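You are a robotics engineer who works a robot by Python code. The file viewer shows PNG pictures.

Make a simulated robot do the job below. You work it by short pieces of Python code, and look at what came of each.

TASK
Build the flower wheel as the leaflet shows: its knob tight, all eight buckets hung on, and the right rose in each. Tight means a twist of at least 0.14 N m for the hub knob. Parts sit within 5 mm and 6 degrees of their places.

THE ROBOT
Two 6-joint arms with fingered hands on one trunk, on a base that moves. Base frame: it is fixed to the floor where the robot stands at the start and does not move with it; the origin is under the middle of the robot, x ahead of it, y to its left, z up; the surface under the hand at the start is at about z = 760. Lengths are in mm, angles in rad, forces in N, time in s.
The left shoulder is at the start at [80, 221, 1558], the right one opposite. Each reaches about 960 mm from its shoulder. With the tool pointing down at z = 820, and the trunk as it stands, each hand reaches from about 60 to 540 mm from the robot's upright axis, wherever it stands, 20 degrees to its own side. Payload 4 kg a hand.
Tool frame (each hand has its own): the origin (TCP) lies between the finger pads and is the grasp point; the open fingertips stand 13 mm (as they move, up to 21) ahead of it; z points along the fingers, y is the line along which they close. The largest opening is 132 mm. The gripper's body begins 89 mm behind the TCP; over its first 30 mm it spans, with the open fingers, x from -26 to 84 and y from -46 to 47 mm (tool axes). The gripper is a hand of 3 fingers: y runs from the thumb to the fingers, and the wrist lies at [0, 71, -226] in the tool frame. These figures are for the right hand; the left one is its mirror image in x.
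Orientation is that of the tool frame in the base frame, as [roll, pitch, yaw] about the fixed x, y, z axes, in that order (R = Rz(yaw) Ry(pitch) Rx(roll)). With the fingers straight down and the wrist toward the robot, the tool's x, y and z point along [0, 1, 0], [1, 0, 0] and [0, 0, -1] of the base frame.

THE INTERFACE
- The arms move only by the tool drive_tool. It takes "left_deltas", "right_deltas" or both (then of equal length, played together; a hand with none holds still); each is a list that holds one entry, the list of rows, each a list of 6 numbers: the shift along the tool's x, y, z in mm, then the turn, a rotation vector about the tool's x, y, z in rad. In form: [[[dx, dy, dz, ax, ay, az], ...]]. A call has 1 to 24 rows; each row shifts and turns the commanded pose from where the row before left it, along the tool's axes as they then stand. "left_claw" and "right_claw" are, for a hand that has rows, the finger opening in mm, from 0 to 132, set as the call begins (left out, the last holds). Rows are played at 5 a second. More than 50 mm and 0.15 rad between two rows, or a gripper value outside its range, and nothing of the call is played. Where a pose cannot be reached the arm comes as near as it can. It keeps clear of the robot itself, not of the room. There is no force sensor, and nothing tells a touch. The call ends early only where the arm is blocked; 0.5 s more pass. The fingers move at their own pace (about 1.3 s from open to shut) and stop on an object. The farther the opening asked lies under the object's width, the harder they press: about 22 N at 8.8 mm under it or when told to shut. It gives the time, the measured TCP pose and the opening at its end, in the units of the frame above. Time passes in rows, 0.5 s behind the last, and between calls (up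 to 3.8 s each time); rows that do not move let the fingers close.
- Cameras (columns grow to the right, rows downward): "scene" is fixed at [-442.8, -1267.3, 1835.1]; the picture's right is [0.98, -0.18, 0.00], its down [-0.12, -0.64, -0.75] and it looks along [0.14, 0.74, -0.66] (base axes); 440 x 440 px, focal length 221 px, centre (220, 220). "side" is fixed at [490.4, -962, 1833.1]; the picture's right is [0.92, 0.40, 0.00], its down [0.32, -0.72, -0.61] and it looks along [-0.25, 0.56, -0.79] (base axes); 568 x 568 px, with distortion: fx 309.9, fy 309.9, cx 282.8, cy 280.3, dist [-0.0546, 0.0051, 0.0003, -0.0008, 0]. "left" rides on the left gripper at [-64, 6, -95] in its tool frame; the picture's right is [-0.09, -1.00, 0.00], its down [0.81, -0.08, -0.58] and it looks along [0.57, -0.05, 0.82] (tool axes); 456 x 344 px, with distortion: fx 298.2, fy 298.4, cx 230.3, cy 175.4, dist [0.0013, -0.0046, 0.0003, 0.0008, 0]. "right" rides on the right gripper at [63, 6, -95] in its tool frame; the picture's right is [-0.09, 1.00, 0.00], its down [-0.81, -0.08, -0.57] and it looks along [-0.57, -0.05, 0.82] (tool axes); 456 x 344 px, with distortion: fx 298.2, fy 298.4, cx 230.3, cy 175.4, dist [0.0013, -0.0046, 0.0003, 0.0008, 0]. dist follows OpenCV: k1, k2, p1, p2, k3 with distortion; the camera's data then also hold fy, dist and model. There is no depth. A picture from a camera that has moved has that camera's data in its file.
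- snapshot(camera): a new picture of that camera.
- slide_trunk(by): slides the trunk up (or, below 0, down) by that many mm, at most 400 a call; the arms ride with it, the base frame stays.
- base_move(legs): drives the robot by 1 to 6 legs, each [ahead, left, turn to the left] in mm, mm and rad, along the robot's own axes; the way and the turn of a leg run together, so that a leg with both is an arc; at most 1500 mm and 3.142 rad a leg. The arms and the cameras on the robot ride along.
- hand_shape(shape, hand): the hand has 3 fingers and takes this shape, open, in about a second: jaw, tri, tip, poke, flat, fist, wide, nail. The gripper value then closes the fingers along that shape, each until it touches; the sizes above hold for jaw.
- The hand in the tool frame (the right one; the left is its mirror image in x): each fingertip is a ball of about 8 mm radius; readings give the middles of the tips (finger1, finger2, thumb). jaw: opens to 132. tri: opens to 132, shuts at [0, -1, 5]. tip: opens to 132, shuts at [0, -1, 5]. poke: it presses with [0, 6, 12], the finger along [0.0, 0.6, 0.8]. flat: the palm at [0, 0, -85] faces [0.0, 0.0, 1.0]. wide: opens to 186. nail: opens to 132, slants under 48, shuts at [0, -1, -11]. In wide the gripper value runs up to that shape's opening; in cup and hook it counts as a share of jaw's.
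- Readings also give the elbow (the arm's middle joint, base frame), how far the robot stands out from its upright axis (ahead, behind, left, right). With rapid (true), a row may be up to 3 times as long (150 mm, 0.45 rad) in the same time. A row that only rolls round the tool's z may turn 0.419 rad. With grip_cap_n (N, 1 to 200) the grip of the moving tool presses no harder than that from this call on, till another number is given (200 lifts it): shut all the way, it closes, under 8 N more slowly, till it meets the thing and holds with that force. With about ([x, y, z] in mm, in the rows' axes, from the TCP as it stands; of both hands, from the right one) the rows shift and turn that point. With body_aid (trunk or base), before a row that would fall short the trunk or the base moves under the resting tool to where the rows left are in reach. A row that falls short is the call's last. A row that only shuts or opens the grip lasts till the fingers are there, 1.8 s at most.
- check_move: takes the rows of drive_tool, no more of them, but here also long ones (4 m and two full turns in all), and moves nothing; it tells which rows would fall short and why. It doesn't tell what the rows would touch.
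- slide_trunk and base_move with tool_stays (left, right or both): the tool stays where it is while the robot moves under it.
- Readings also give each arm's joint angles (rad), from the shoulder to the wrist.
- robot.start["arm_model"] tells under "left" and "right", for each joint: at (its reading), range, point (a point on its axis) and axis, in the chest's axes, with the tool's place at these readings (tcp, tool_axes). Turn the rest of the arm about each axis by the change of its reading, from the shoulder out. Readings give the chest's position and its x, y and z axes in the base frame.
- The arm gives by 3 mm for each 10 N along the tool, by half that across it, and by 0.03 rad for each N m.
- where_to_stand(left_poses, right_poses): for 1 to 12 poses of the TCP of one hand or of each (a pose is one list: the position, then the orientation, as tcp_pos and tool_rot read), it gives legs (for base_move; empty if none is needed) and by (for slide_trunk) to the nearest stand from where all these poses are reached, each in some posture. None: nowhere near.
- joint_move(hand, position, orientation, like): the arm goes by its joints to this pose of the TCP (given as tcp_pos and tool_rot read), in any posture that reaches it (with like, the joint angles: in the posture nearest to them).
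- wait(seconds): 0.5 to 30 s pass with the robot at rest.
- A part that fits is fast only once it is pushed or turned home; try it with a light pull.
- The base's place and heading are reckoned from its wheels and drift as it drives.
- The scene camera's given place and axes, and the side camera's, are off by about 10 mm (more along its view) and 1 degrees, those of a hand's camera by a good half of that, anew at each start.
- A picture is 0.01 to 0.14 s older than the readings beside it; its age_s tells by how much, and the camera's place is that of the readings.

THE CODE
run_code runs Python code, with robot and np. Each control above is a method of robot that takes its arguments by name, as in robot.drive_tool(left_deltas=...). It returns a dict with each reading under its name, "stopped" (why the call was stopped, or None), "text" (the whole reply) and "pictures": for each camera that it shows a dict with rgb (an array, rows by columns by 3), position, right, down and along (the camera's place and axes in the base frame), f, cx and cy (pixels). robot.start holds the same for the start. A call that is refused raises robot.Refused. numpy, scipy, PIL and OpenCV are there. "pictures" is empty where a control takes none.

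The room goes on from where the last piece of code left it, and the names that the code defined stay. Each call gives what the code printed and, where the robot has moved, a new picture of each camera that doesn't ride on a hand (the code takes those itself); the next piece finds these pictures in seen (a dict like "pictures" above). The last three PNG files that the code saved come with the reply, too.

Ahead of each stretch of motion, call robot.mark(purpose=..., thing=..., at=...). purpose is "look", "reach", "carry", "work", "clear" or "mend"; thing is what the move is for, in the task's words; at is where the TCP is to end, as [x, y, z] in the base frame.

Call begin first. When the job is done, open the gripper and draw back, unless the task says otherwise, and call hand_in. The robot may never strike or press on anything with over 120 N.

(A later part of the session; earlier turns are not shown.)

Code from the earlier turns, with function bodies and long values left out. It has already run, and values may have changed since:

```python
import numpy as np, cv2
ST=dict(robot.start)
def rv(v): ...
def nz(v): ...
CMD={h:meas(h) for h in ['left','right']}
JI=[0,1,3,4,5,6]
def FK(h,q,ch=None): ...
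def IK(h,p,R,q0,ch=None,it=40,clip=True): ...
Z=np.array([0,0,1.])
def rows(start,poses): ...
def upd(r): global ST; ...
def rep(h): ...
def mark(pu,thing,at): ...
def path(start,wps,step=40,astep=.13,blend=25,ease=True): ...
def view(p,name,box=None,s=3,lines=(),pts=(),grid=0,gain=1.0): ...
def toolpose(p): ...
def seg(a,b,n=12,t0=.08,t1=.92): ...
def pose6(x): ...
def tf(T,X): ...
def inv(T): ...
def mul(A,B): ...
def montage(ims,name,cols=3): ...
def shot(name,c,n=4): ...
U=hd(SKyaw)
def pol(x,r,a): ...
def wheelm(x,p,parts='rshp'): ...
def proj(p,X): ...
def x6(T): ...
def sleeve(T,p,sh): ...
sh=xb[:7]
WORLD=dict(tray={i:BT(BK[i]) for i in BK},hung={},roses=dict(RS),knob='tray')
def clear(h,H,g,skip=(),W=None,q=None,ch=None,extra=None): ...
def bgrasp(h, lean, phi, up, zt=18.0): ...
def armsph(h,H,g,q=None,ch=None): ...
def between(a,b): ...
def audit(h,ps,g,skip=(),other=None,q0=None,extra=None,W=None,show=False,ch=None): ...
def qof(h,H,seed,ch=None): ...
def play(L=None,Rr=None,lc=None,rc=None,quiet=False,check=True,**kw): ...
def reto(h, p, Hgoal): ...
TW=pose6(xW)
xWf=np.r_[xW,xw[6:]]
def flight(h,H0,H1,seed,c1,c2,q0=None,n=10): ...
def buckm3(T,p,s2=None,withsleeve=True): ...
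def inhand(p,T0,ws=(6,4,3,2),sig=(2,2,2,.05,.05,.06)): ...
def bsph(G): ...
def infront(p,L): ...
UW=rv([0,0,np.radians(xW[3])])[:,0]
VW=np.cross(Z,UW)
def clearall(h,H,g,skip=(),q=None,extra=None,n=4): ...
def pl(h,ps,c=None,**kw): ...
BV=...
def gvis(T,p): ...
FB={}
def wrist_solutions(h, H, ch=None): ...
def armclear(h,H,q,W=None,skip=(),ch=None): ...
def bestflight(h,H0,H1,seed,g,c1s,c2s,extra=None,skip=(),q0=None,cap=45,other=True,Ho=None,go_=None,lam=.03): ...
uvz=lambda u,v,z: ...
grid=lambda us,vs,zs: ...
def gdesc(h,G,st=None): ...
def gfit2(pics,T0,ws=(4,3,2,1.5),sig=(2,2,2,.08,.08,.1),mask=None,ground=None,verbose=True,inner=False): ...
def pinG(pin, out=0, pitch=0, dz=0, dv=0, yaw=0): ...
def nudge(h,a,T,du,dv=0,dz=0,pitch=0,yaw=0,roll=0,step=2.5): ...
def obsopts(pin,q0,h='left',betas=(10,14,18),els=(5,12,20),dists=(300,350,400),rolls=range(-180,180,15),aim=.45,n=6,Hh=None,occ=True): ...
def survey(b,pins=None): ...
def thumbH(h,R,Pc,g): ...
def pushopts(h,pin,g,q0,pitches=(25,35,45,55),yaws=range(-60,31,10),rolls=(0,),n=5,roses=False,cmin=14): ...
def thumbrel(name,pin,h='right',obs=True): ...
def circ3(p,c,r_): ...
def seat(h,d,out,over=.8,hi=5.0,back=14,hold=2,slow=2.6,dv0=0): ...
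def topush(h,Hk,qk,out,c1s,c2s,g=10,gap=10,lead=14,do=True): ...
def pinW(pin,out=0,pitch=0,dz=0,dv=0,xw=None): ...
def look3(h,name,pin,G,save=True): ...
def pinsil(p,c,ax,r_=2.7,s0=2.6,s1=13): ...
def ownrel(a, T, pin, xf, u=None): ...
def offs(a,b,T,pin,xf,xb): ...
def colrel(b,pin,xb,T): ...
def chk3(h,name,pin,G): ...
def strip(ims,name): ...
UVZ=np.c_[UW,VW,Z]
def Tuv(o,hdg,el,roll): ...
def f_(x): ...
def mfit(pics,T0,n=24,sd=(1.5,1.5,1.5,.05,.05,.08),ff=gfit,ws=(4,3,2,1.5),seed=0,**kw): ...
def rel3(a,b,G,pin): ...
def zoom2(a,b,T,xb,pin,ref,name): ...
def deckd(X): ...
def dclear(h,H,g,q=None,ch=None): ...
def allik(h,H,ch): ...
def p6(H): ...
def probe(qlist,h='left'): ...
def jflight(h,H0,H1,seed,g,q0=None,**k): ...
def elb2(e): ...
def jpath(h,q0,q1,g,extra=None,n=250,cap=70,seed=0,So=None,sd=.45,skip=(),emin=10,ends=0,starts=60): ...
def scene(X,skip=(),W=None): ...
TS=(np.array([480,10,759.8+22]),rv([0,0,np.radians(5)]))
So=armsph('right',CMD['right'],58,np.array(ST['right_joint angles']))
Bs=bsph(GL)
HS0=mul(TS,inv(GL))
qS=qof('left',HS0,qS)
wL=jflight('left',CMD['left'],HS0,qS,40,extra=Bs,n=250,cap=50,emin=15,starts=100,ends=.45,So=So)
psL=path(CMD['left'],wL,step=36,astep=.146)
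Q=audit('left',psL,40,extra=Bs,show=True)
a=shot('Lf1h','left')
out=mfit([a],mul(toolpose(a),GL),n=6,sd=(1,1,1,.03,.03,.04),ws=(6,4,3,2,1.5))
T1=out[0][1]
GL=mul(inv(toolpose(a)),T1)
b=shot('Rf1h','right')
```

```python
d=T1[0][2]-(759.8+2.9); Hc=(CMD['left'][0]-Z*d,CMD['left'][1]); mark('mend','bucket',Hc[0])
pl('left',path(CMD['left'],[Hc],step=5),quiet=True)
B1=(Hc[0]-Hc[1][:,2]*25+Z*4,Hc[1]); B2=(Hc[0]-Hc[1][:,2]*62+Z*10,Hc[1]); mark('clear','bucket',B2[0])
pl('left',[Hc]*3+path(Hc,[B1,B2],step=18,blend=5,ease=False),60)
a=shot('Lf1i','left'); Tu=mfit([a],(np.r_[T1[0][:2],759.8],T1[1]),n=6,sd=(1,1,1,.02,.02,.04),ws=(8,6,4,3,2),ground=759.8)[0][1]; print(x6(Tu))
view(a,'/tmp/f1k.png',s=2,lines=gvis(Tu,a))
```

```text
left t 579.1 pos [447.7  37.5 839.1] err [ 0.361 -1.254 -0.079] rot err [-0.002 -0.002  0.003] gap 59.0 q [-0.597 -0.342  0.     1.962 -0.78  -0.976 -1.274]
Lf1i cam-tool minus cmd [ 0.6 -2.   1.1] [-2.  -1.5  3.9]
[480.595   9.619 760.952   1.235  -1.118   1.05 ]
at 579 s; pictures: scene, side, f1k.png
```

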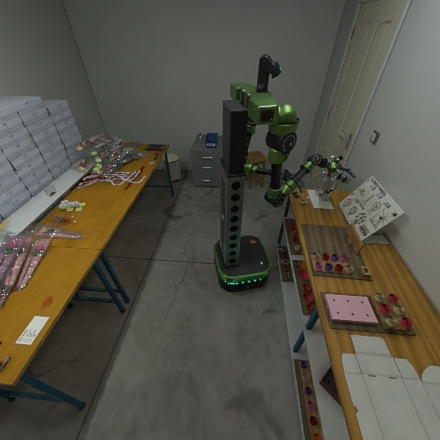

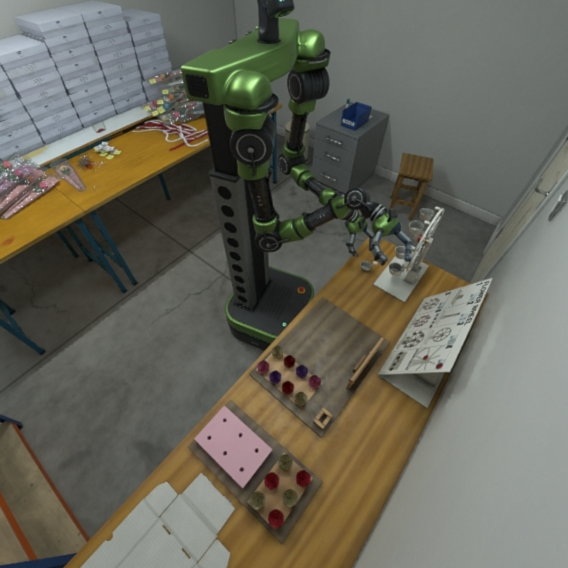

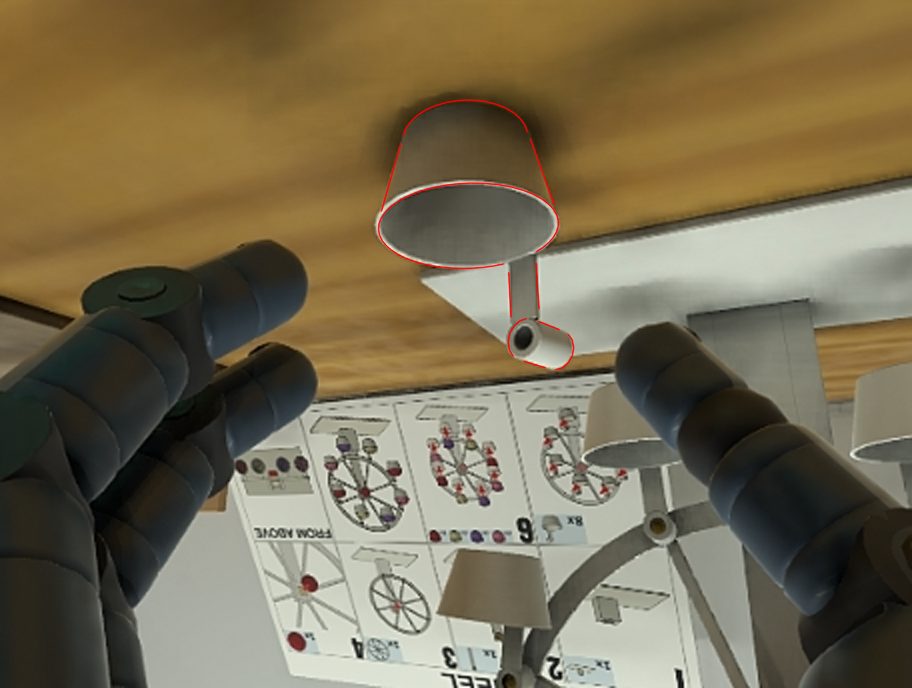

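```python
Tu=(np.array([480.4,9.7,759.8]),rv([0,0,np.radians(2.5)])); FB[1]=Tu; WORLD['tray'][1]=Tu
for lean in (36,40):
  for ph in (-26,-22,-18):
    Gb=bgrasp('right',lean,ph,1,17); H=mul(pinG(157.5,0,-1),Gb); H2=(H[0]-H[1][:,2]*32-U*45,H[1])
    print(lean,ph,clearall('right',H,58,n=2),[(q[JI].round(2).tolist(),round(armclear('right',H,q)[0])) for Hh in (H,H2,mul(Tu,Gb)) for q in wrist_solutions('right',Hh) if q[5]<0])
Gb=bgrasp('right',38,-21,1,17); Hpin=mul(pinG(157.5,0,-1),Gb)
oo=obsopts(157.5,np.array(ST['left_joint angles']),'left',Hh=Hpin,n=10,dists=(250,300),betas=(14,18,24),els=(-10,0,10,18))
```

```text
36 -26 [('h112.5', 21.8, [12.0, 50.0, -35.0]), ('wheel', 22.8, [0.0, -37.0, 4.0])] [([-0.78, 0.66, 1.19, -0.49, -1.07, 2.9], 121), ([-0.88, 0.61, 1.35, -0.54, -1.21, 2.93], 184), ([-0.72, -0.12, 1.62, -0.23, -0.62, 2.59], 154)]
36 -22 [('h112.5', 18.7, [12.0, 50.0, -35.0]), ('wheel', 25.4, [0.0, -37.0, 4.0])] [([-0.77, 0.63, 1.24, -0.43, -1.05, 2.81], 117), ([-0.87, 0.58, 1.4, -0.48, -1.2, 2.85], 182), ([-0.7, -0.13, 1.64, -0.1, -0.61, 2.43], 153)]
36 -18 [('h112.5', 15.6, [12.0, 50.0, -35.0]), ('wheel', 28.0, [0.0, -37.0, 4.0])] [([-0.76, 0.61, 1.28, -0.36, -1.04, 2.72], 114), ([-0.86, 0.56, 1.45, -0.42, -1.18, 2.77], 178), ([-0.67, -0.15, 1.65, 0.03, -0.6, 2.26], 152)]
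40 -26 [('wheel', 22.8, [0.0, -37.0, 4.0]), ('h112.5', 23.8, [12.0, 48.0, -26.0])] [([-0.8, 0.65, 1.18, -0.57, -1.05, 2.91], 125), ([-0.9, 0.61, 1.32, -0.62, -1.19, 2.94], 190), ([-0.76, -0.12, 1.6, -0.37, -0.58, 2.69], 149)]
40 -22 [('h112.5', 21.3, [12.0, 48.0, -26.0]), ('wheel', 25.4, [0.0, -37.0, 4.0])] [([-0.79, 0.62, 1.23, -0.51, -1.03, 2.82], 122), ([-0.9, 0.57, 1.38, -0.56, -1.17, 2.86], 187), ([-0.73, -0.14, 1.62, -0.24, -0.55, 2.52], 147)]
40 -18 [('h112.5', 18.2, [12.0, 50.0, -35.0]), ('wheel', 28.0, [0.0, -37.0, 4.0])] [([-0.78, 0.59, 1.28, -0.44, -1.01, 2.73], 118), ([-0.89, 0.54, 1.44, -0.5, -1.15, 2.78], 184), ([-0.7, -0.16, 1.64, -0.08, -0.53, 2.33], 146)]
5.15 (18, 18, 300, 120, 6, 176, 67) [ 667.  333. 1097.] [ 0.36  1.21  0.38  0.36 -1.75 -2.75]
5.36 (18, 18, 250, -105, 6, 130, 60) [ 663.  286. 1082.] [ 0.52  0.38  1.43  1.82 -1.43  1.72]
5.41 (14, 18, 250, -105, 10, 130, 66) [ 673.  286. 1082.] [ 0.51  0.44  1.33  1.84 -1.49  1.7 ]
5.42 (18, 18, 250, -120, 6, 128, 69) [ 663.  286. 1083.] [ 0.5   0.37  1.55  1.61 -1.32  2.03]
5.43 (14, 18, 250, -90, 10, 133, 53) [ 673.  287. 1082.] [ 0.52  0.49  1.15  1.98 -1.67  1.4 ]
5.45 (14, 18, 250, -120, 10, 128, 69) [ 673.  286. 1083.] [ 0.5   0.43  1.46  1.64 -1.37  2.  ]
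5.52 (18, 18, 250, -135, 6, 127, 60) [ 664.  285. 1083.] [ 0.47  0.4   1.62  1.37 -1.29  2.36]
5.54 (14, 18, 250, -135, 10, 127, 63) [ 674.  286. 1083.] [ 0.47  0.45  1.53  1.4  -1.33  2.32]
5.65 (18, 18, 300, -105, 6, 179, 92) [ 661.  333. 1098.] [ 0.6   0.45  1.37  1.84 -1.5   1.74]
5.66 (18, 18, 300, -90, 6, 182, 83) [ 661.  333. 1097.] [ 0.6   0.49  1.2   1.99 -1.67  1.45]
at 579 s; pictures: none, as the robot has not moved
```

```python
Hob,qob3=oo[8][8],oo[8][9]
Gb=bgrasp('right',38,-20,1,17.2); Hg=mul(Tu,Gb); qg=[q for q in wrist_solutions('right',Hg) if q[5]<0][0]; Ha=(Hg[0]-Hg[1][:,2]*50,Hg[1])
c1,c2=bestflight('left',CMD['left'],Hob,qob3,90,grid((0,-30),(40,90),(30,60)),grid((-60,-120),(0,-40),(0,-40)),other=False,cap=60)
psL=path(CMD['left'],flight('left',CMD['left'],Hob,qob3,c1,c2),step=38,astep=.147)
c1,c2=bestflight('right',CMD['right'],Ha,qg,58,grid((-40,-90),(0,40),(-40,-90)),[-Hg[1][:,2]*d+VW*v for d in (30,60) for v in (0,-40)],other=False,cap=60)
psR=path(CMD['right'],flight('right',CMD['right'],Ha,qg,c1,c2),step=34,astep=.13)
print(len(psL),len(psR)); n=max(len(psL),len(psR)+8); pR=[CMD['right']]*(n-len(psR))+psR; pL=psL+[psL[-1]]*(n-len(psL))
QL=audit('left',pL,100,other=pR); QR=audit('right',pR,58,other=pL)
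print([round(between(armsph('left',A,100,qa_),armsph('right',B,58,qb_))) for A,B,qa_,qb_ in zip(pL,pR,QL,QR)],[round(clear('left',A,132,q=q)[0]) for A,q in zip(pL,QL)],min(elb2(FK('left',q)[2][3]) for q in QL),min(elb2(FK('right',q)[2][3]) for q in QR))
```

```text
[(array([-0., 40., 30.]), array([-60., -40., -40.]), np.float64(70.7), 451, np.float64(0.07)), (array([-0., 90., 30.]), array([-60., -40., -40.]), np.float64(65.1), 453, np.float64(0.07))]
[(array([-40.,   0., -40.]), array([-37., -39.,  47.]), np.float64(60.9), 451, np.float64(0.11)), (array([-90.,  40., -90.]), array([-37., -39.,  47.]), np.float64(60.9), 453, np.float64(0.1))]
36 15
left n 36 ikerr 0.000 margin 0.41 step 0.11 clear 56 b1 @0 hands 179 elbow 34 q [ 0.6   0.45  1.37  1.84 -1.5   1.74]
right n 36 ikerr 0.000 margin 0.26 step 0.09 clear 26 b1 @35 hands 167 elbow 76 q [-0.78 -0.2   1.8  -0.19 -0.7   2.5 ]
[163, 170, 177, 185, 191, 198, 204, 210, 214, 219, 223, 228, 233, 237, 236, 231, 228, 227, 230, 234, 241, 257, 278, 287, 287, 284, 271, 257, 246, 239, 234, 231, 229, 229, 232, 235] [61, 63, 59, 56, 53, 51, 50, 50, 51, 54, 57, 61, 67, 74, 83, 93, 105, 113, 108, 99, 90, 86, 87, 95, 89, 86, 84, 88, 98, 112, 127, 140, 152, 164, 175, 179] 31.41368822598416 77.09305992979588
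at 579 s; pictures: none, as the robot has not moved
```

```python
mark('mend','bucket',Ha[0]); play(pL,pR,[80,132],58)
a=shot('Rf1j','right'); b=shot('Lf1j','left')
Tu2=gfit2([a],Tu,ws=(8,6,4,3,2),sig=(3,3,3,.02,.02,.1)); print(x6(Tu2))
xw,L_=survey(b)
montage([view(a,None,s=2,lines=gvis(Tu2,a)),view(b,None,s=2,lines=L_)],'/tmp/f1l.png',2)
```

```text
left t 587.7 pos [ 662.3  332.6 1097.5] err [ 0.963 -0.579 -0.549] rot err [-0.001  0.001 -0.002] gap 131.1 q [ 0.597  0.443  0.     1.388  1.838 -1.496  1.752]
right t 587.7 pos [450.8  26.5 823.7] err [1.98  5.375 3.753] rot err [-0.001 -0.002 -0.005] gap 58.3 q [-0.796 -0.195  0.     1.813 -0.209 -0.709  2.52 ]
Rf1j cam-tool minus cmd [4.8 3.1 2.6] [ 0.3 -1.8 -2.2]
Lf1j cam-tool minus cmd [ 0.9 -1.8 -0.8] [ 1.2  1.8 -2. ]
fit [ 3.124  0.102 -0.866 -0.011 -0.031  0.007] 
 sd [0.086 0.057 0.239 0.004 0.004 0.005] [('Rf1j', 97, 0.14)]
[484.091   9.631 758.943   2.883  -0.636  -1.774]
wheel [-0.69  0.1  -0.49 -0.13  0.66 -0.71]
112.5 out 1.7 sag -6.0 swing -1.4 yaw -0.7 dz 0.6 sd [0.25 0.4  0.52 1.2  0.22] 111
67.5 out 2.4 sag -7.4 swing 2.3 yaw 0.5 dz 0.7 sd [0.28 0.44 0.62 1.39 0.24] 91
337.5 out 1.8 sag -5.0 swing 3.5 yaw -0.8 dz -0.1 sd [0.37 0.63 0.79 1.22 0.37] 115
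292.5 out 2.7 sag -7.6 swing -0.1 yaw 0.8 dz 0.3 sd [0.36 0.58 0.6  1.   0.35] 114
22.5 out 2.9 sag -7.3 swing -0.3 yaw -0.3 dz 0.3 sd [0.57 0.68 0.67 1.39 0.47] 72
247.5 out 1.0 sag -6.4 swing 0.8 yaw -0.1 dz 0.3 sd [0.41 0.67 0.89 1.1  0.43] 48
202.5 out 2.1 sag -8.4 swing -1.9 yaw 0.4 dz 0.6 sd [0.29 0.48 0.49 0.79 0.32] 114
at 588 s; pictures: scene, side, f1l.png
```

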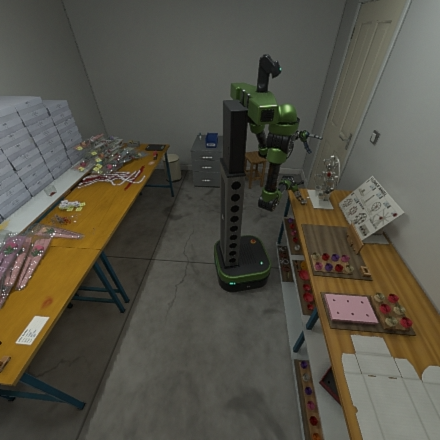

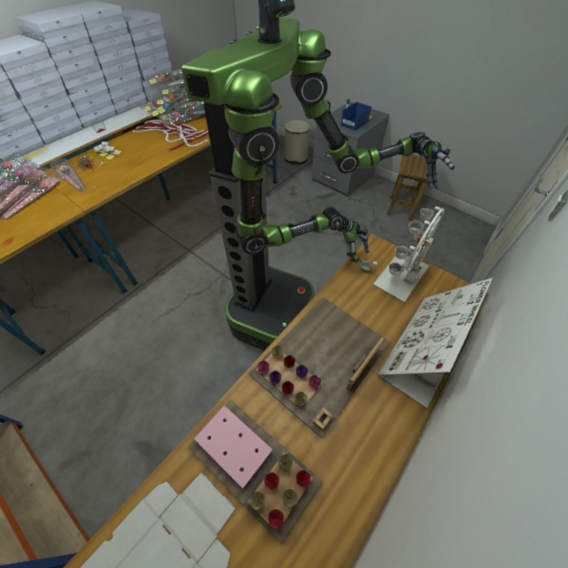

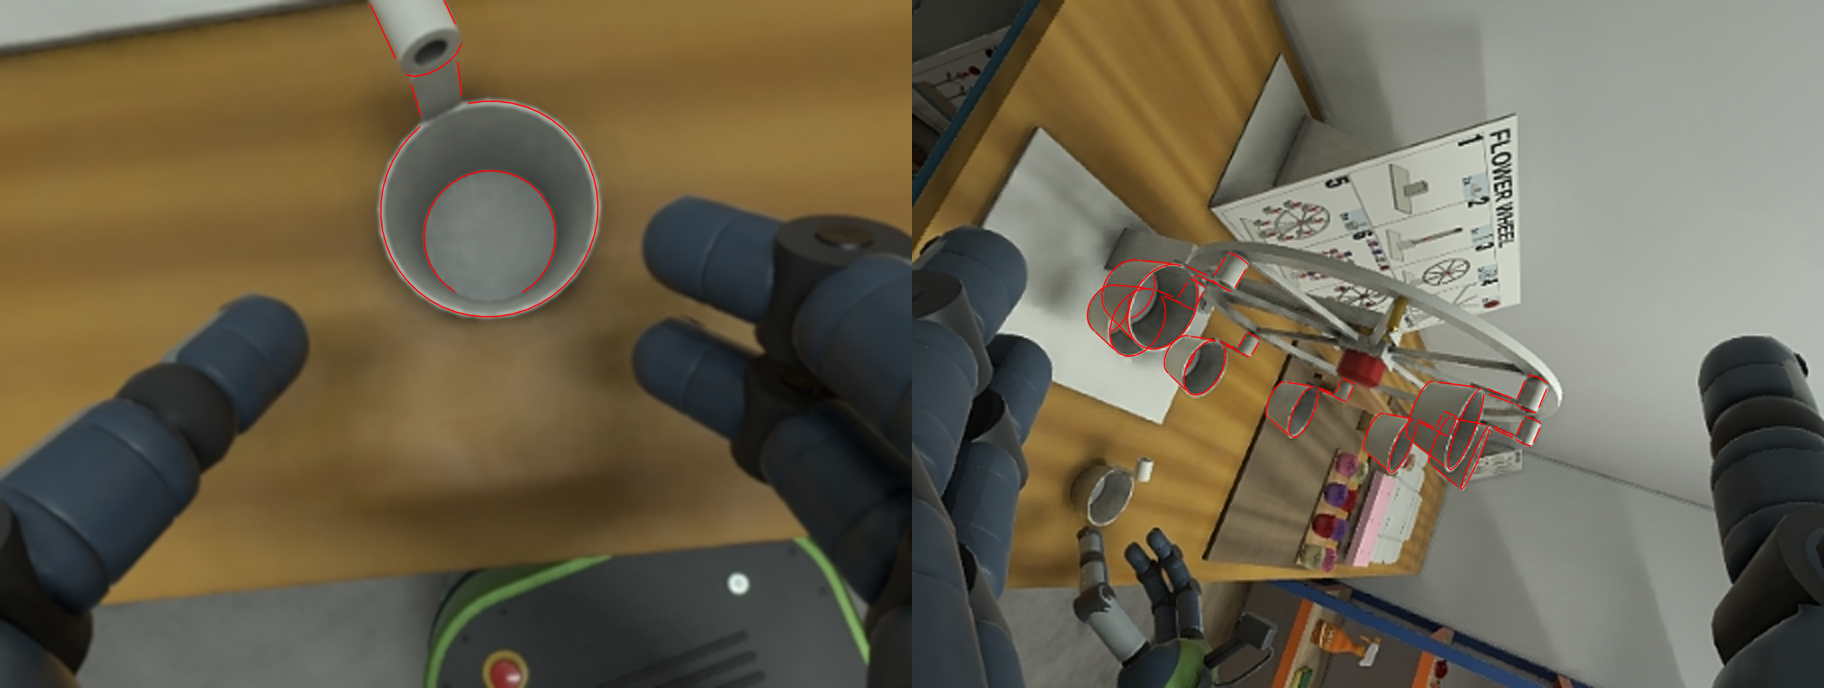

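```python
a=shot('Rf1k','right'); Tu2=gfit2([a],Tu2,ws=(6,4,3,2),sig=(3,3,3,.02,.02,.1)); print(x6(Tu2))
c_=tf(Tu2,(0,0,17)); Tu3=(c_-Z*17,rv([0,0,np.radians(x6(Tu2)[3])])); Hg=mul(Tu3,Gb); H1=reto('right',a,Hg); H1=((H1[0]+mul(Tu,Gb)[0])/2,Hg[1]); print((H1[0]-mul(Tu,Gb)[0]).round(1))
mark('mend','bucket',H1[0]); pl('right',path(CMD['right'],[H1],step=11),58)
a=shot('Rf1l','right'); Tu2=gfit2([a],Tu2,ws=(10,7,5,3,2),sig=(3,3,3,.02,.02,.1)); gdesc('right',mul(inv(toolpose(a)),Tu2)); print(x6(Tu2))
view(a,'/tmp/f1m.png',s=1.8,lines=gvis(Tu2,a))
```

```text
Rf1k cam-tool minus cmd [4.8 3.1 2.6] [ 0.3 -1.8 -2.2]
fit [ 0.013 -0.008 -0.046 -0.001 -0.001 -0.   ] 
 sd [0.085 0.057 0.239 0.004 0.004 0.005] [('Rf1k', 97, 0.13)]
[484.129   9.613 758.898   2.881  -0.671  -1.854]
[-0.8 -1.5 -1.8]
right t 589.5 pos [478.1  14.2 781.2] err [0.766 3.832 2.418] rot err [-0.004  0.    -0.003] gap 58.3 q [-0.709 -0.15   0.     1.649 -0.108 -0.579  2.393]
Rf1l cam-tool minus cmd [0.8 3.  2.6] [-2.7  0.5 -0.3]
fit [-2.797  0.086  0.817  0.007  0.011  0.002] 
 sd [0.046 0.054 0.142 0.004 0.003 0.005] [('Rf1l', 99, 0.33)]
lean 36.8 phi -20.5 skew 0.3 tips z [25.  10.5 18.1] az [ -96. -126.   72.] pen [-2.5 -6.9 -9.7]
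[481.121   9.813 759.708   2.976  -0.277  -1.199]
at 590 s; pictures: scene, side, f1m.png
```

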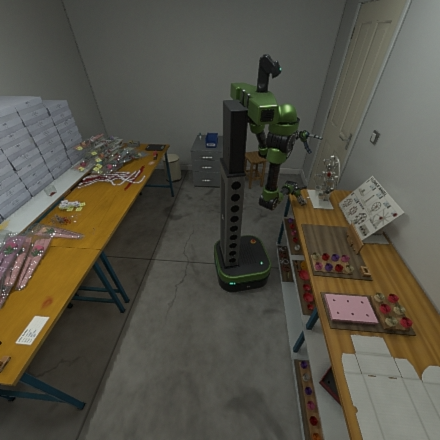

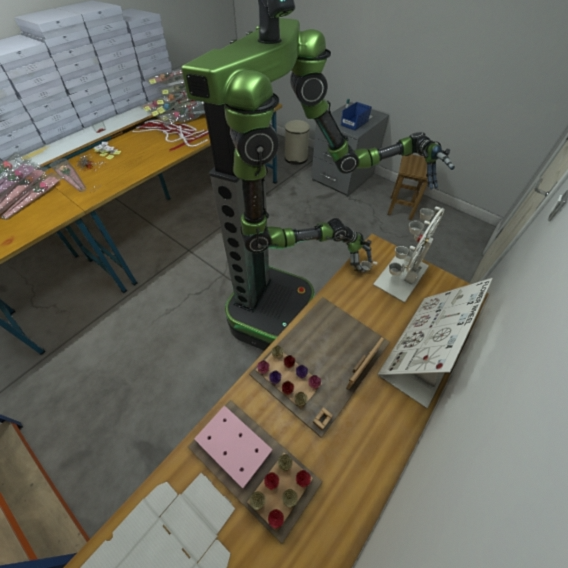

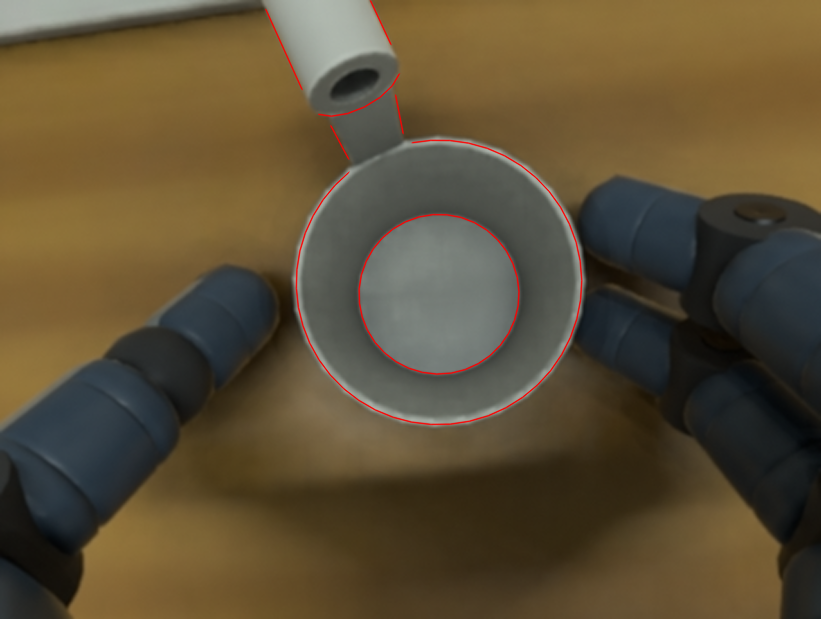

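```python
CMD['right']=(CMD['right'][0]+np.array([1.0,3.0,1.3]),CMD['right'][1])
c_=tf(Tu2,(0,0,17)); Tu3=(c_-Z*17,rv([0,0,np.radians(x6(Tu2)[3])])); H1=reto('right',a,mul(Tu3,bgrasp('right',38,-20.5,1,17.3))); H1=(H1[0],CMD['right'][1]); print((H1[0]-CMD['right'][0]).round(1))
mark('mend','bucket',H1[0]); pl('right',[H1],quiet=True); pl('right',[H1]*4,28,grip_cap_n=7)
a=shot('Rf1m','right'); T=inhand(a,Tu2,ws=(10,7,5,3,2)); G=mul(inv(toolpose(a)),T); gdesc('right',G); print(x6(T))
view(a,'/tmp/f1n.png',s=1.8,lines=buckm3(T,a))
del WORLD['tray'][1]
XW=xw.copy(); XW[:3]=xWf[:3]+uvz(-.4,-.3,.2)
seed=np.array([-0.77,0.6,0,1.26,-0.43,-1.03,2.77]); Hs=mul(pinW(157.5,25,.5,-1.0),inv(G)); H1=(Hs[0]-UW*11,Hs[1]); H2=(Hs[0]-UW*32+Z*1,Hs[1])
p0,R0_=CMD['right']; H0=(p0+Z*30,R0_)
c1,c2=bestflight('right',H0,H2,seed,42,grid((0,-20),(0,30),(50,90)),grid((-40,-80),(0,-30),(0,-30)),extra=bsph(G),other=True,cap=55)
psR=path(CMD['right'],[(p0+Z*10,R0_),H0]+flight('right',H0,H2,seed,c1,c2)+[H1],step=30,astep=.12,blend=12)+[(Hs[0]-UW*d,Hs[1]) for d in (7,4,1.7,0)]
QR=audit('right',psR,42,extra=bsph(G),show=True)
```

```text
[ 0.4 -1.3 -0.9]
right t 592.2 pos [477.8  11.7 780.5] err [-0.903 -0.376  1.299] rot err [-0.004  0.001 -0.003] gap 37.4 q [-0.705 -0.154  0.     1.653 -0.105 -0.581  2.384]
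Rf1m cam-tool minus cmd [ 0.8 -1.5  2.1] [-5.8  1.3 -1. ]
fit [-6.934  0.884  4.43  -0.086 -0.239  0.077] 
 sd [0.038 0.065 0.123 0.003 0.002 0.008] [('Rf1m', 97, 0.17)]
lean 22.3 phi -27.1 skew 1.1 tips z [15.7  7.4 12.9] az [ -78. -126.   52.] pen [1.  2.1 2.3]
[479.031   9.43  764.886   8.14   -5.919 -14.615]
[(array([-0., 30., 50.]), array([-80., -30.,   0.]), np.float64(55.3), 298, np.float64(0.12)), (array([-0., 30., 50.]), array([-80.,   0.,   0.]), np.float64(57.6), 301, np.float64(0.12))]
0 [479.  12. 797.] [-0.69 -0.15  1.7  -0.07 -0.62  2.35] 18 table 363 84
1 [481.  21. 824.] [-0.71 -0.14  1.76 -0.08 -0.71  2.39] 44 table 344 84
2 [486.  39. 847.] [-0.73 -0.1   1.8  -0.1  -0.77  2.45] 67 table 318 83
3 [492.  57. 870.] [-0.75 -0.05  1.82 -0.12 -0.83  2.5 ] 90 table 291 82
4 [499.  75. 893.] [-0.76 -0.    1.83 -0.13 -0.88  2.55] 100 h292.5 265 82
5 [508.  93. 914.] [-0.78  0.05  1.83 -0.14 -0.93  2.59] 98 h67.5 239 83
6 [517. 111. 936.] [-0.79  0.12  1.82 -0.16 -0.98  2.64] 82 h112.5 213 86
7 [529. 129. 956.] [-0.8   0.2   1.79 -0.17 -1.03  2.69] 65 h112.5 188 92
8 [545. 146. 975.] [-0.8   0.29  1.73 -0.18 -1.09  2.73] 54 h112.5 162 102
9 [564. 162. 991.] [-0.79  0.4   1.64 -0.2  -1.15  2.79] 46 h112.5 137 118
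10 [ 588.  173. 1001.] [-0.78  0.53  1.48 -0.22 -1.21  2.85] 39 h112.5 116 143
11 [ 612.  172. 1002.] [-0.75  0.63  1.33 -0.22 -1.23  2.87] 29 wheel 98 166
12 [ 623.  169. 1001.] [-0.73  0.65  1.3  -0.21 -1.22  2.86] 17 wheel 93 172
13 [ 627.  168. 1001.] [-0.72  0.65  1.29 -0.21 -1.21  2.85] 13 wheel 92 175
14 [ 630.  168. 1001.] [-0.72  0.66  1.28 -0.2  -1.21  2.85] 10 wheel 91 176
15 [ 632.  167. 1001.] [-0.72  0.66  1.27 -0.2  -1.2   2.85] 8 wheel 90 178
16 [ 634.  166. 1001.] [-0.71  0.67  1.27 -0.2  -1.2   2.85] 6 wheel 90 179
right n 17 ikerr 0.000 margin 0.13 step 0.16 clear 6 wheel @16 hands 90 elbow 82 q [-0.71  0.67  1.27 -0.2  -1.2   2.85]
at 592 s; pictures: scene, side, f1n.png
```

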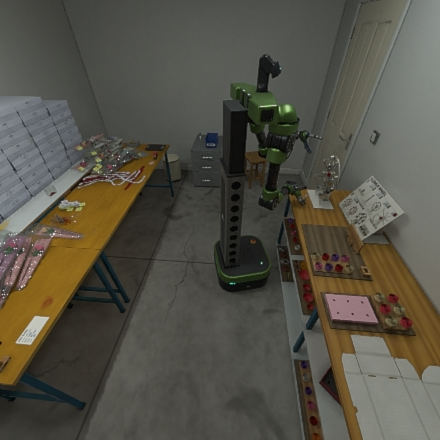

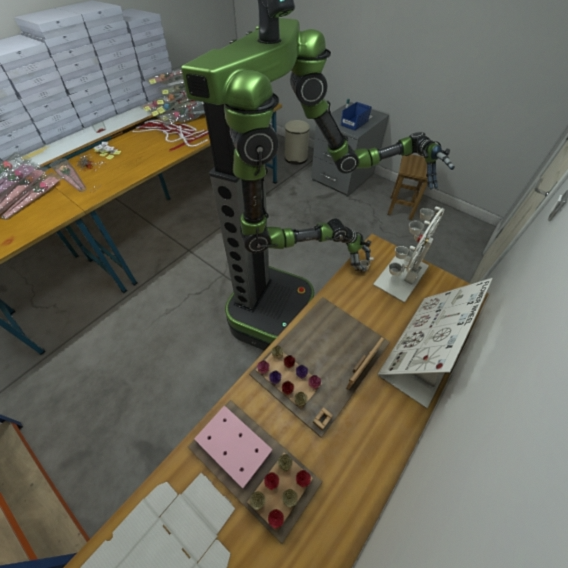

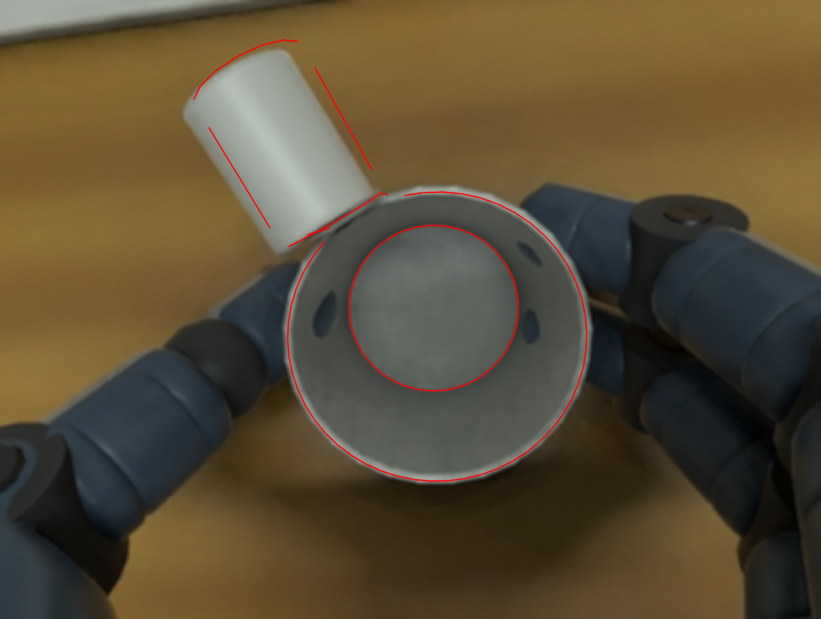

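```python
out=mfit([a],T,n=10,sd=(.7,.7,.7,.02,.02,.12),ff=gfit2,ws=(10,7,5,3,2))
for o_ in out[:4]: print(o_[0],end=' '); gdesc('right',mul(inv(toolpose(a)),o_[1]))
T=inhand(a,out[0][1],ws=(5,3,2)); G=mul(inv(toolpose(a)),T); gdesc('right',G); print(x6(T),tf(T,BV)[:,2].min())
view(a,'/tmp/f1o.png',s=1.8,lines=buckm3(T,a))
for out_,pt in ((25,.5),(0,-2.5)):
    H=mul(pinW(157.5,out_,pt),inv(G)); q,e=IK('right',*H,seed,clip=False); print(q.round(2),clearall('right',H,38,n=3),clearall('right',H,58,n=2),armclear('right',H,q))
H2=(H[0]-H[1][:,2]*32-U*45,H[1]); print(IK('right',*H2,seed,clip=False)[0].round(2))
```

```text
92.0 lean 22.5 phi -30.3 skew 1.3 tips z [15.7  7.3 12.6] az [ -80. -129.   50.] pen [0.9 2.1 2.2]
92.0 lean 22.5 phi -30.2 skew 1.3 tips z [15.7  7.3 12.6] az [ -80. -128.   50.] pen [0.9 2.1 2.2]
92.0 lean 22.5 phi -30.2 skew 1.3 tips z [15.7  7.3 12.6] az [ -80. -129.   50.] pen [0.9 2.1 2.2]
92.0 lean 22.5 phi -30.3 skew 1.3 tips z [15.7  7.3 12.6] az [ -80. -129.   50.] pen [0.9 2.1 2.2]
fit [ 0.057  0.018 -0.055 -0.006 -0.002 -0.007] 
 sd [0.036 0.058 0.118 0.003 0.002 0.005] [('Rf1m', 106, 0.24)]
lean 22.2 phi -29.3 skew 1.1 tips z [15.6  7.3 12.8] az [ -80. -128.   50.] pen [0.9 2.1 2.3]
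[479.046   9.43  764.965  10.438  -6.532 -14.418] 759.9583537433359
[-0.72  0.67  0.    1.26 -0.23 -1.21  2.89] [('h112.5', 26.9, [66.0, 14.0, -103.0]), ('wheel', 35.8, [66.0, -2.0, -103.0]), ('h202.5', 55.2, [0.0, -27.0, 4.0])] [('h112.5', 26.9, [66.0, 14.0, -103.0]), ('wheel', 35.8, [66.0, -2.0, -103.0])] (np.float64(116.75469433185722), 'h112.5')
[-0.7   0.7   0.    1.19 -0.26 -1.13  2.87] [('h112.5', 10.3, [12.0, 47.0, -44.0]), ('wheel', 15.1, [0.0, -27.0, 4.0]), ('h202.5', 45.0, [0.0, -27.0, 4.0])] [('h112.5', 9.0, [12.0, 51.0, -44.0]), ('wheel', 15.1, [0.0, -37.0, 4.0])] (np.float64(101.94097946991906), 'h112.5')
[-0.78  0.65  0.    1.37 -0.3  -1.27  2.91]
at 592 s; pictures: f1o.png
```

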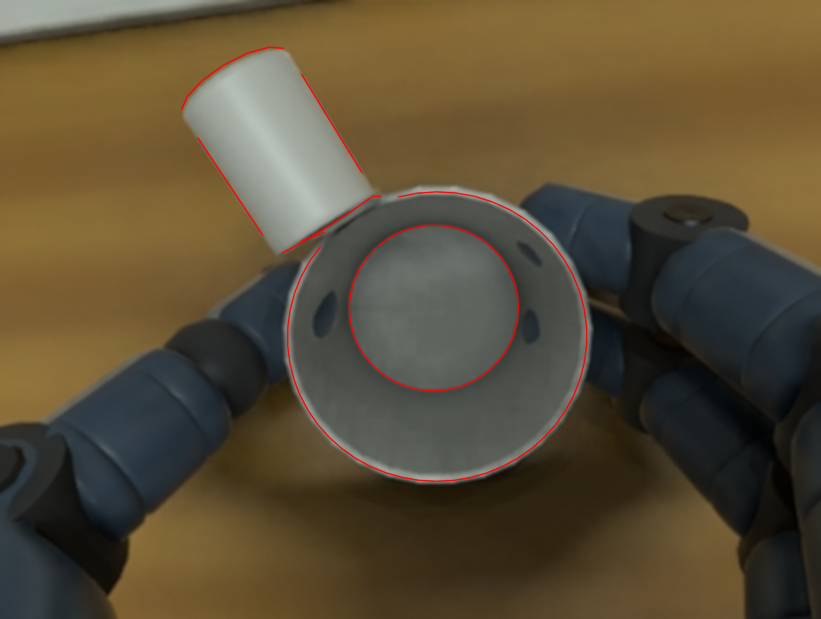

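```python
p0,R0_=CMD['right']; H0=(p0+Z*30+VW*3,R0_); mark('mend','bucket',H0[0])
pl('right',path(CMD['right'],[H0],step=10))
a=shot('Rf1n','right'); T=inhand(a,mul(toolpose(a),G),ws=(8,6,4,3,2)); G=mul(inv(toolpose(a)),T); gdesc('right',G)
Hs=mul(pinW(157.5,25,.5,-1.0),inv(G)); H1=(Hs[0]-UW*11,Hs[1]); H2=(Hs[0]-UW*32+Z*1,Hs[1])
c1,c2=bestflight('right',CMD['right'],H2,seed,42,grid((0,-20),(0,30),(50,90)),grid((-40,-80),(0,30),(0,-30)),extra=bsph(G),other=True,cap=55)
psR=path(CMD['right'],flight('right',CMD['right'],H2,seed,c1,c2)+[H1],step=30,astep=.12,blend=12)+[(Hs[0]-UW*d,Hs[1]) for d in (7,4,1.7,0)]
QR=audit('right',psR,42,extra=bsph(G))
Hin=mul(pinW(157.5,-2,-2.5),inv(G)); Hout=(Hin[0]-Hin[1][:,2]*20-U*60,Hin[1])
print(robot.check_move(right_deltas=[rows(CMD['right'],psR+[Hin,Hout])])['text'][:300])
```

```text
right t 593.8 pos [477.6  14.3 810.1] err [-1.908 -0.666  0.899] rot err [-0.003 -0.002 -0.004] gap 36.2 q [-0.709 -0.162  0.     1.747 -0.096 -0.665  2.377]
Rf1n cam-tool minus cmd [-0.9 -1.6  2.9] [-2.5 -0.8 -1.9]
fit [ 0.35   0.262 -0.124  0.001  0.007 -0.003] 
 sd [0.036 0.066 0.131 0.004 0.002 0.005] [('Rf1n', 97, 0.25)]
lean 22.6 phi -28.7 skew 1.0 tips z [15.8  7.4 11.3] az [ -80. -128.   51.] pen [0.8 1.8 1.7]
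[(array([-0., 30., 50.]), array([-80.,   0., -30.]), np.float64(55.2), 295, np.float64(0.08)), (array([-0., 30., 50.]), array([-80.,   0.,   0.]), np.float64(58.2), 299, np.float64(0.08))]
right n 16 ikerr 0.000 margin 0.09 step 0.12 clear 6 wheel @15 hands 89 elbow 83 q [-0.72  0.66  1.27 -0.23 -1.21  2.89]
every row is in reach
right fingertips at the last pose, as now bent (base frame): [[590.0, 152.0, 1021.0], [572.0, 165.0, 1011.0], [616.0, 197.0, 1017.0]]
at 594 s; pictures: scene, side
```

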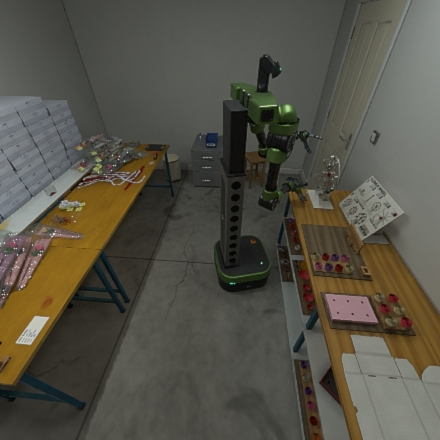

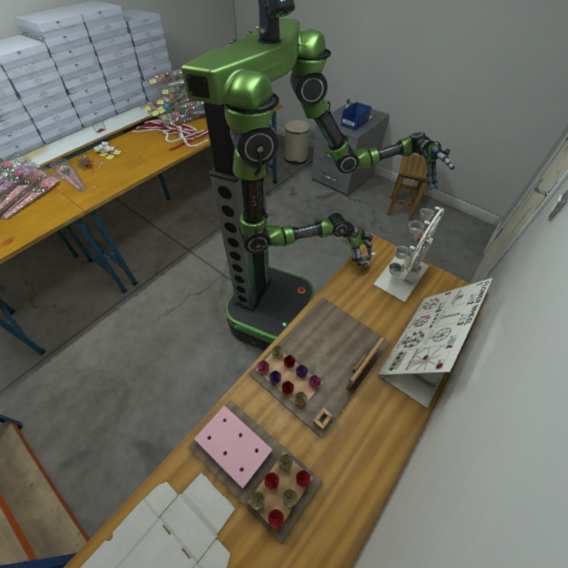

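```python
mark('mend','bucket',Hs[0]); pl('right',psR)
colrel.du=0
a,b,T,G,xf,xb=look3('right','i157a',157.5,G,save=False)
o,Lp=offs(a,b,T,157.5,xf,xb)
def zoom3(a,b,T,xf,xb,pin,Lp,name):
    Tw=pose6(xb[:6]); c=proj(b,tf(T,(36,0,sh[3]))[None])[0]
    pn=[(np.array([tf(Tw,pol(-3,129.9,pin)),tf(Tw,pol(-21.2,129.9,pin))]),(0,255,0)),(np.array([tf(Tw,pol(-24,129.9,pin)),tf(Tw,pol(-50,129.9,pin))]),(255,0,255))]
    axl=[(tf(T,seg((sh[4],0,sh[3]),(sh[5]+14,0,sh[3]),5,0,1)),(255,0,255))]
    strip([view(a,None,s=2.2,lines=buckm3(T,a)+axl+[(l,(0,255,0)) for l in list(Lp)+infront(a,wheelm(xf,a,'rs'))]),view(b,None,(c[0]-20,c[1]-32,c[0]+26,c[1]+18),s=14,lines=sleeve(colrel.T,b,sh)+pn,grid=5)],name)
zoom3(a,b,T,xf,xb,157.5,Lp,'/tmp/i157a.png')
```

```text
right t 598.0 pos [ 632.3  165.6 1002.1] err [-0.795 -0.551  0.555] rot err [ 0.001 -0.004 -0.004] gap 36.2 q [-0.726  0.653  0.     1.297 -0.241 -1.215  2.89 ]
lean 22.2 phi -29.4 skew 1.2 tips z [15.2  6.9 10.4] az [ -80. -128.   50.] pen [0.7 1.7 1.4]
sleeve (array([-25.85,  -2.59,   2.35]), array([ 0.3, -0.2, -0.4])) | pin own [ 0.29 -1.65 -0.1 ] 17 | pin obs [-1.52 -2.45  1.92] 145 | high (0.91, array([-0.32,  0.95])) wheel [-0.19  0.73 -0.69]
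own -0.7 [0.98 0.19] 2 obs 0.91 [-0.32  0.95] -> sleeve left -0.8 high 0.7
at 598 s; pictures: scene, side, i157a.png
```

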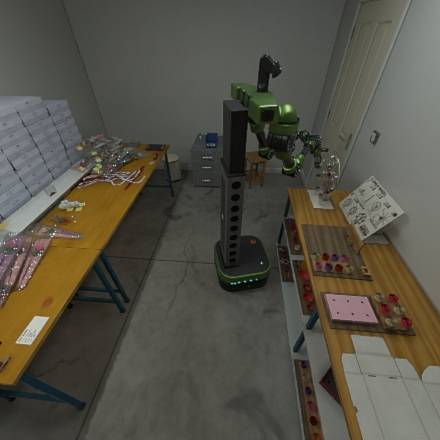

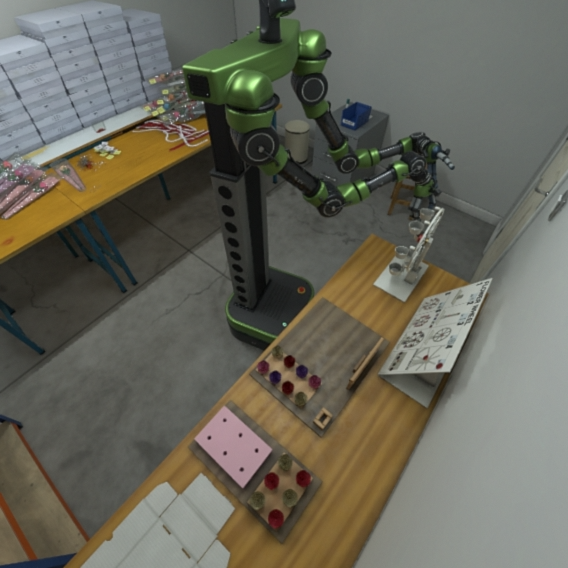

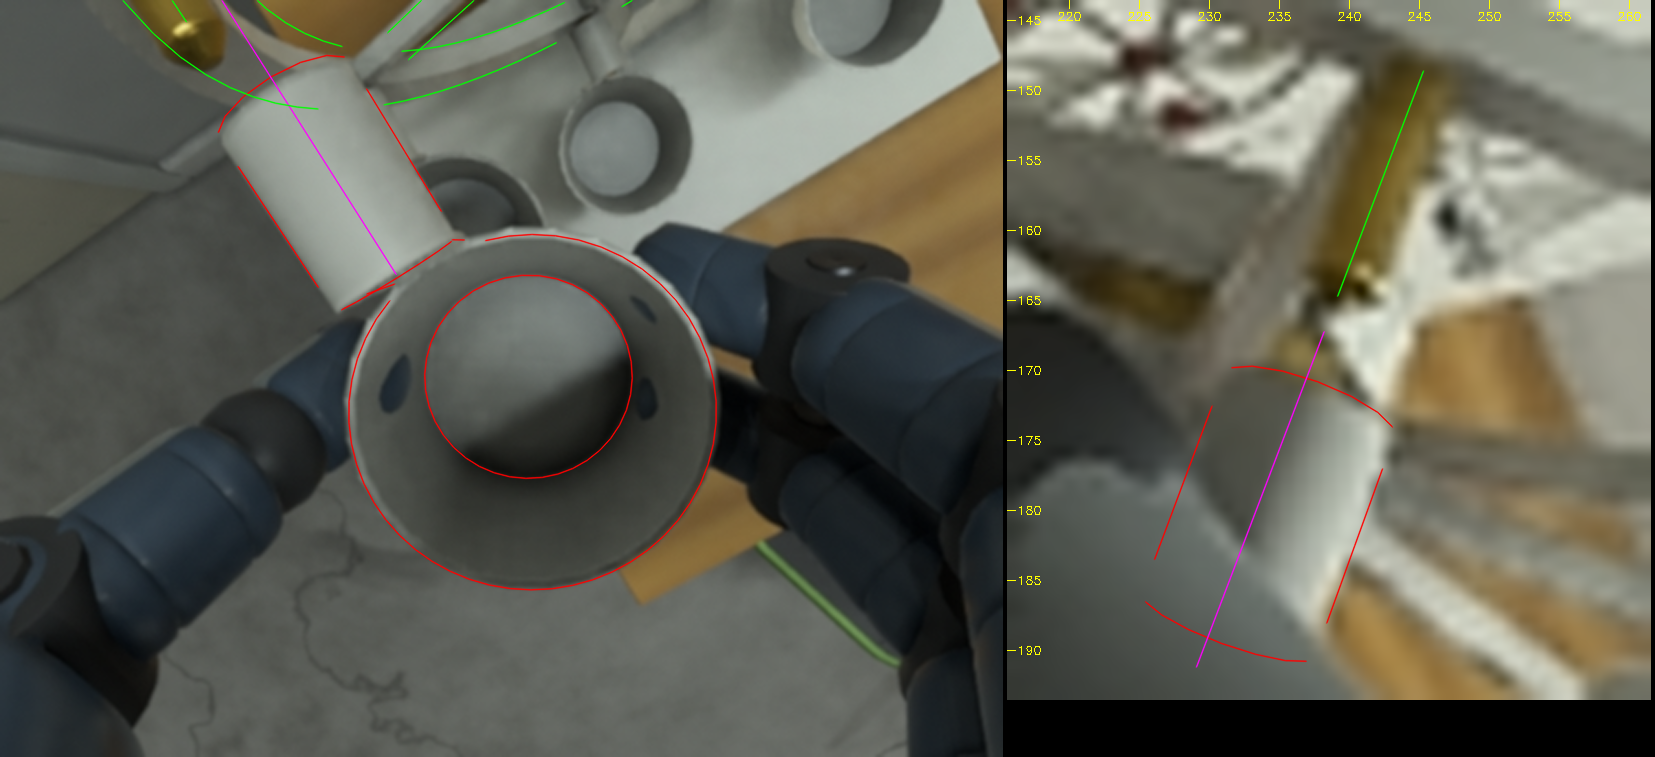

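```python
def pinfit(a,T,pin,d0):
    ax=TW[1][:,0]; c=tf(T,(sh[5],0,sh[3])); c=c+ax*((tf(TW,pol(-21.2,129.9,pin))-c)@ax); n=nz(np.cross(c-a['position'],ax)); n*=np.sign(n@VW)
    return c,n,ax
c,n,ax=pinfit(a,T,157.5,0)
L_=[]
for d,col in ((0,(255,0,255)),(2,(0,0,255)),(4,(0,255,255))): L_.append((np.array([c+n*d-ax*3,c+n*d+ax*10]),col))
view(a,'/tmp/i157a2.png',(50,0,190,90),s=9,lines=L_+buckm3(T,a),grid=10); print((n@UVZ).round(2))
```

```text
[-0.    0.98  0.18]
at 598 s; pictures: i157a2.png
```

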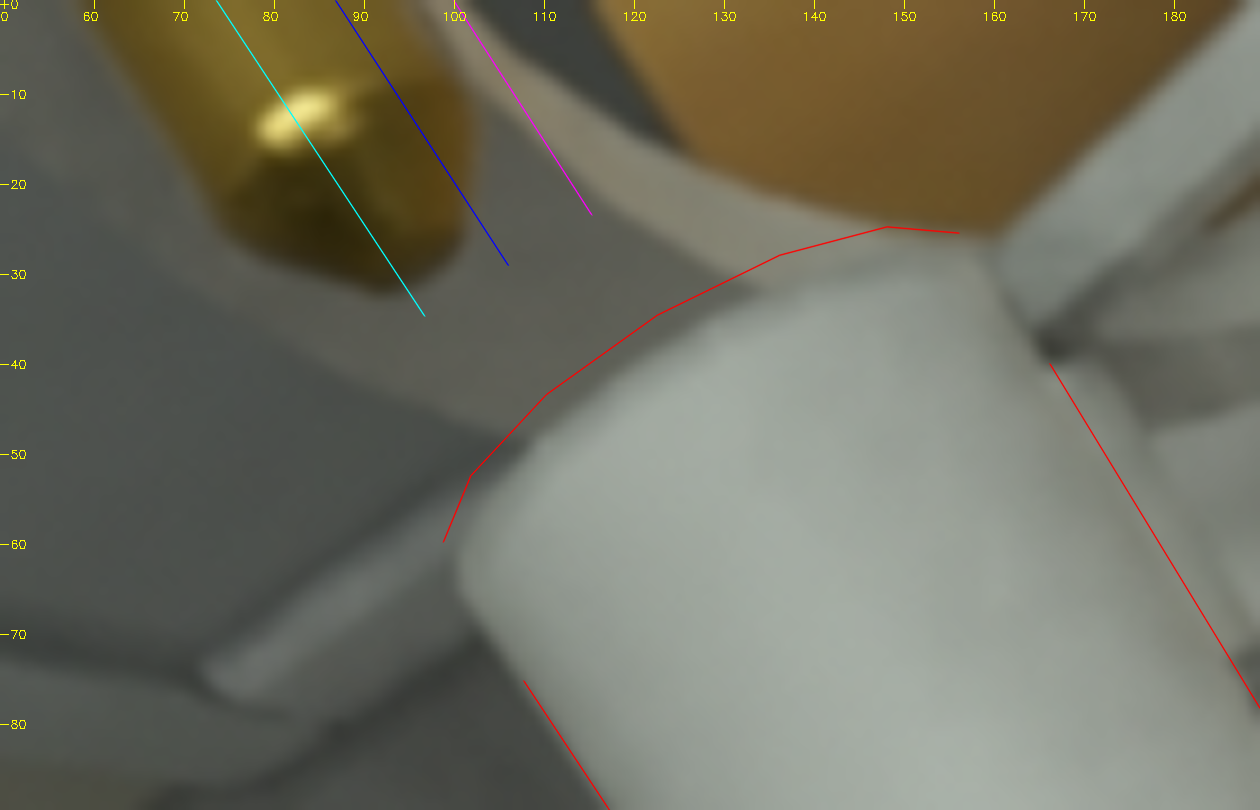

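```python
nudge('right',a,T,3.6,3.5,0,pitch=.7,yaw=-.2)
def look4(name,pin,G,box=(50,0,190,100)):
    a,b,T,G,xf,xb=look3('right',name,pin,G,save=False); c,n,ax=pinfit(a,T,pin,0); L_=[]
    for d,col in ((0,(255,0,255)),(2.7,(0,255,255)),(-2.7,(0,255,255))): L_.append((np.array([c+n*d-ax*3,c+n*d+ax*18]),col))
    Tw=pose6(xb[:6]); cb=proj(b,tf(TW,pol(-16,129.9,pin))[None])[0]
    pn=[(np.array([tf(Tw,pol(-3,129.9,pin)),tf(Tw,pol(-21.2,129.9,pin))]),(0,255,0)),(np.array([tf(Tw,pol(-24,129.9,pin)),tf(Tw,pol(-50,129.9,pin))]),(255,0,255))]
    print('gap obs %.1f'%colrel.gap)
    strip([view(a,None,box,s=7,lines=L_+buckm3(T,a),grid=10),view(b,None,(cb[0]-22,cb[1]-20,cb[0]+18,cb[1]+30),s=14,lines=sleeve(colrel.T,b,sh)+pn,grid=5)],'/tmp/%s.png'%name)
    return a,b,T,G,xf,xb
a,b,T,G,xf,xb=look4('i157b',157.5,G)
```

```text
lean 22.9 phi -30.4 skew 1.4 tips z [14.8  6.4  9.9] az [ -81. -129.   50.] pen [0.8 1.6 1.3]
sleeve (array([-21.98,   0.72,   1.71]), array([0.4, 1.4, 0.2])) | pin own [0.41 0.67 0.48] 19 | pin obs [-1.8  -1.79  2.09] 128 | high (-1.6, array([-0.33,  0.94])) wheel [-0.18  0.73 -0.72]
gap obs 23.0
at 599 s; pictures: scene, side, i157b.png
```

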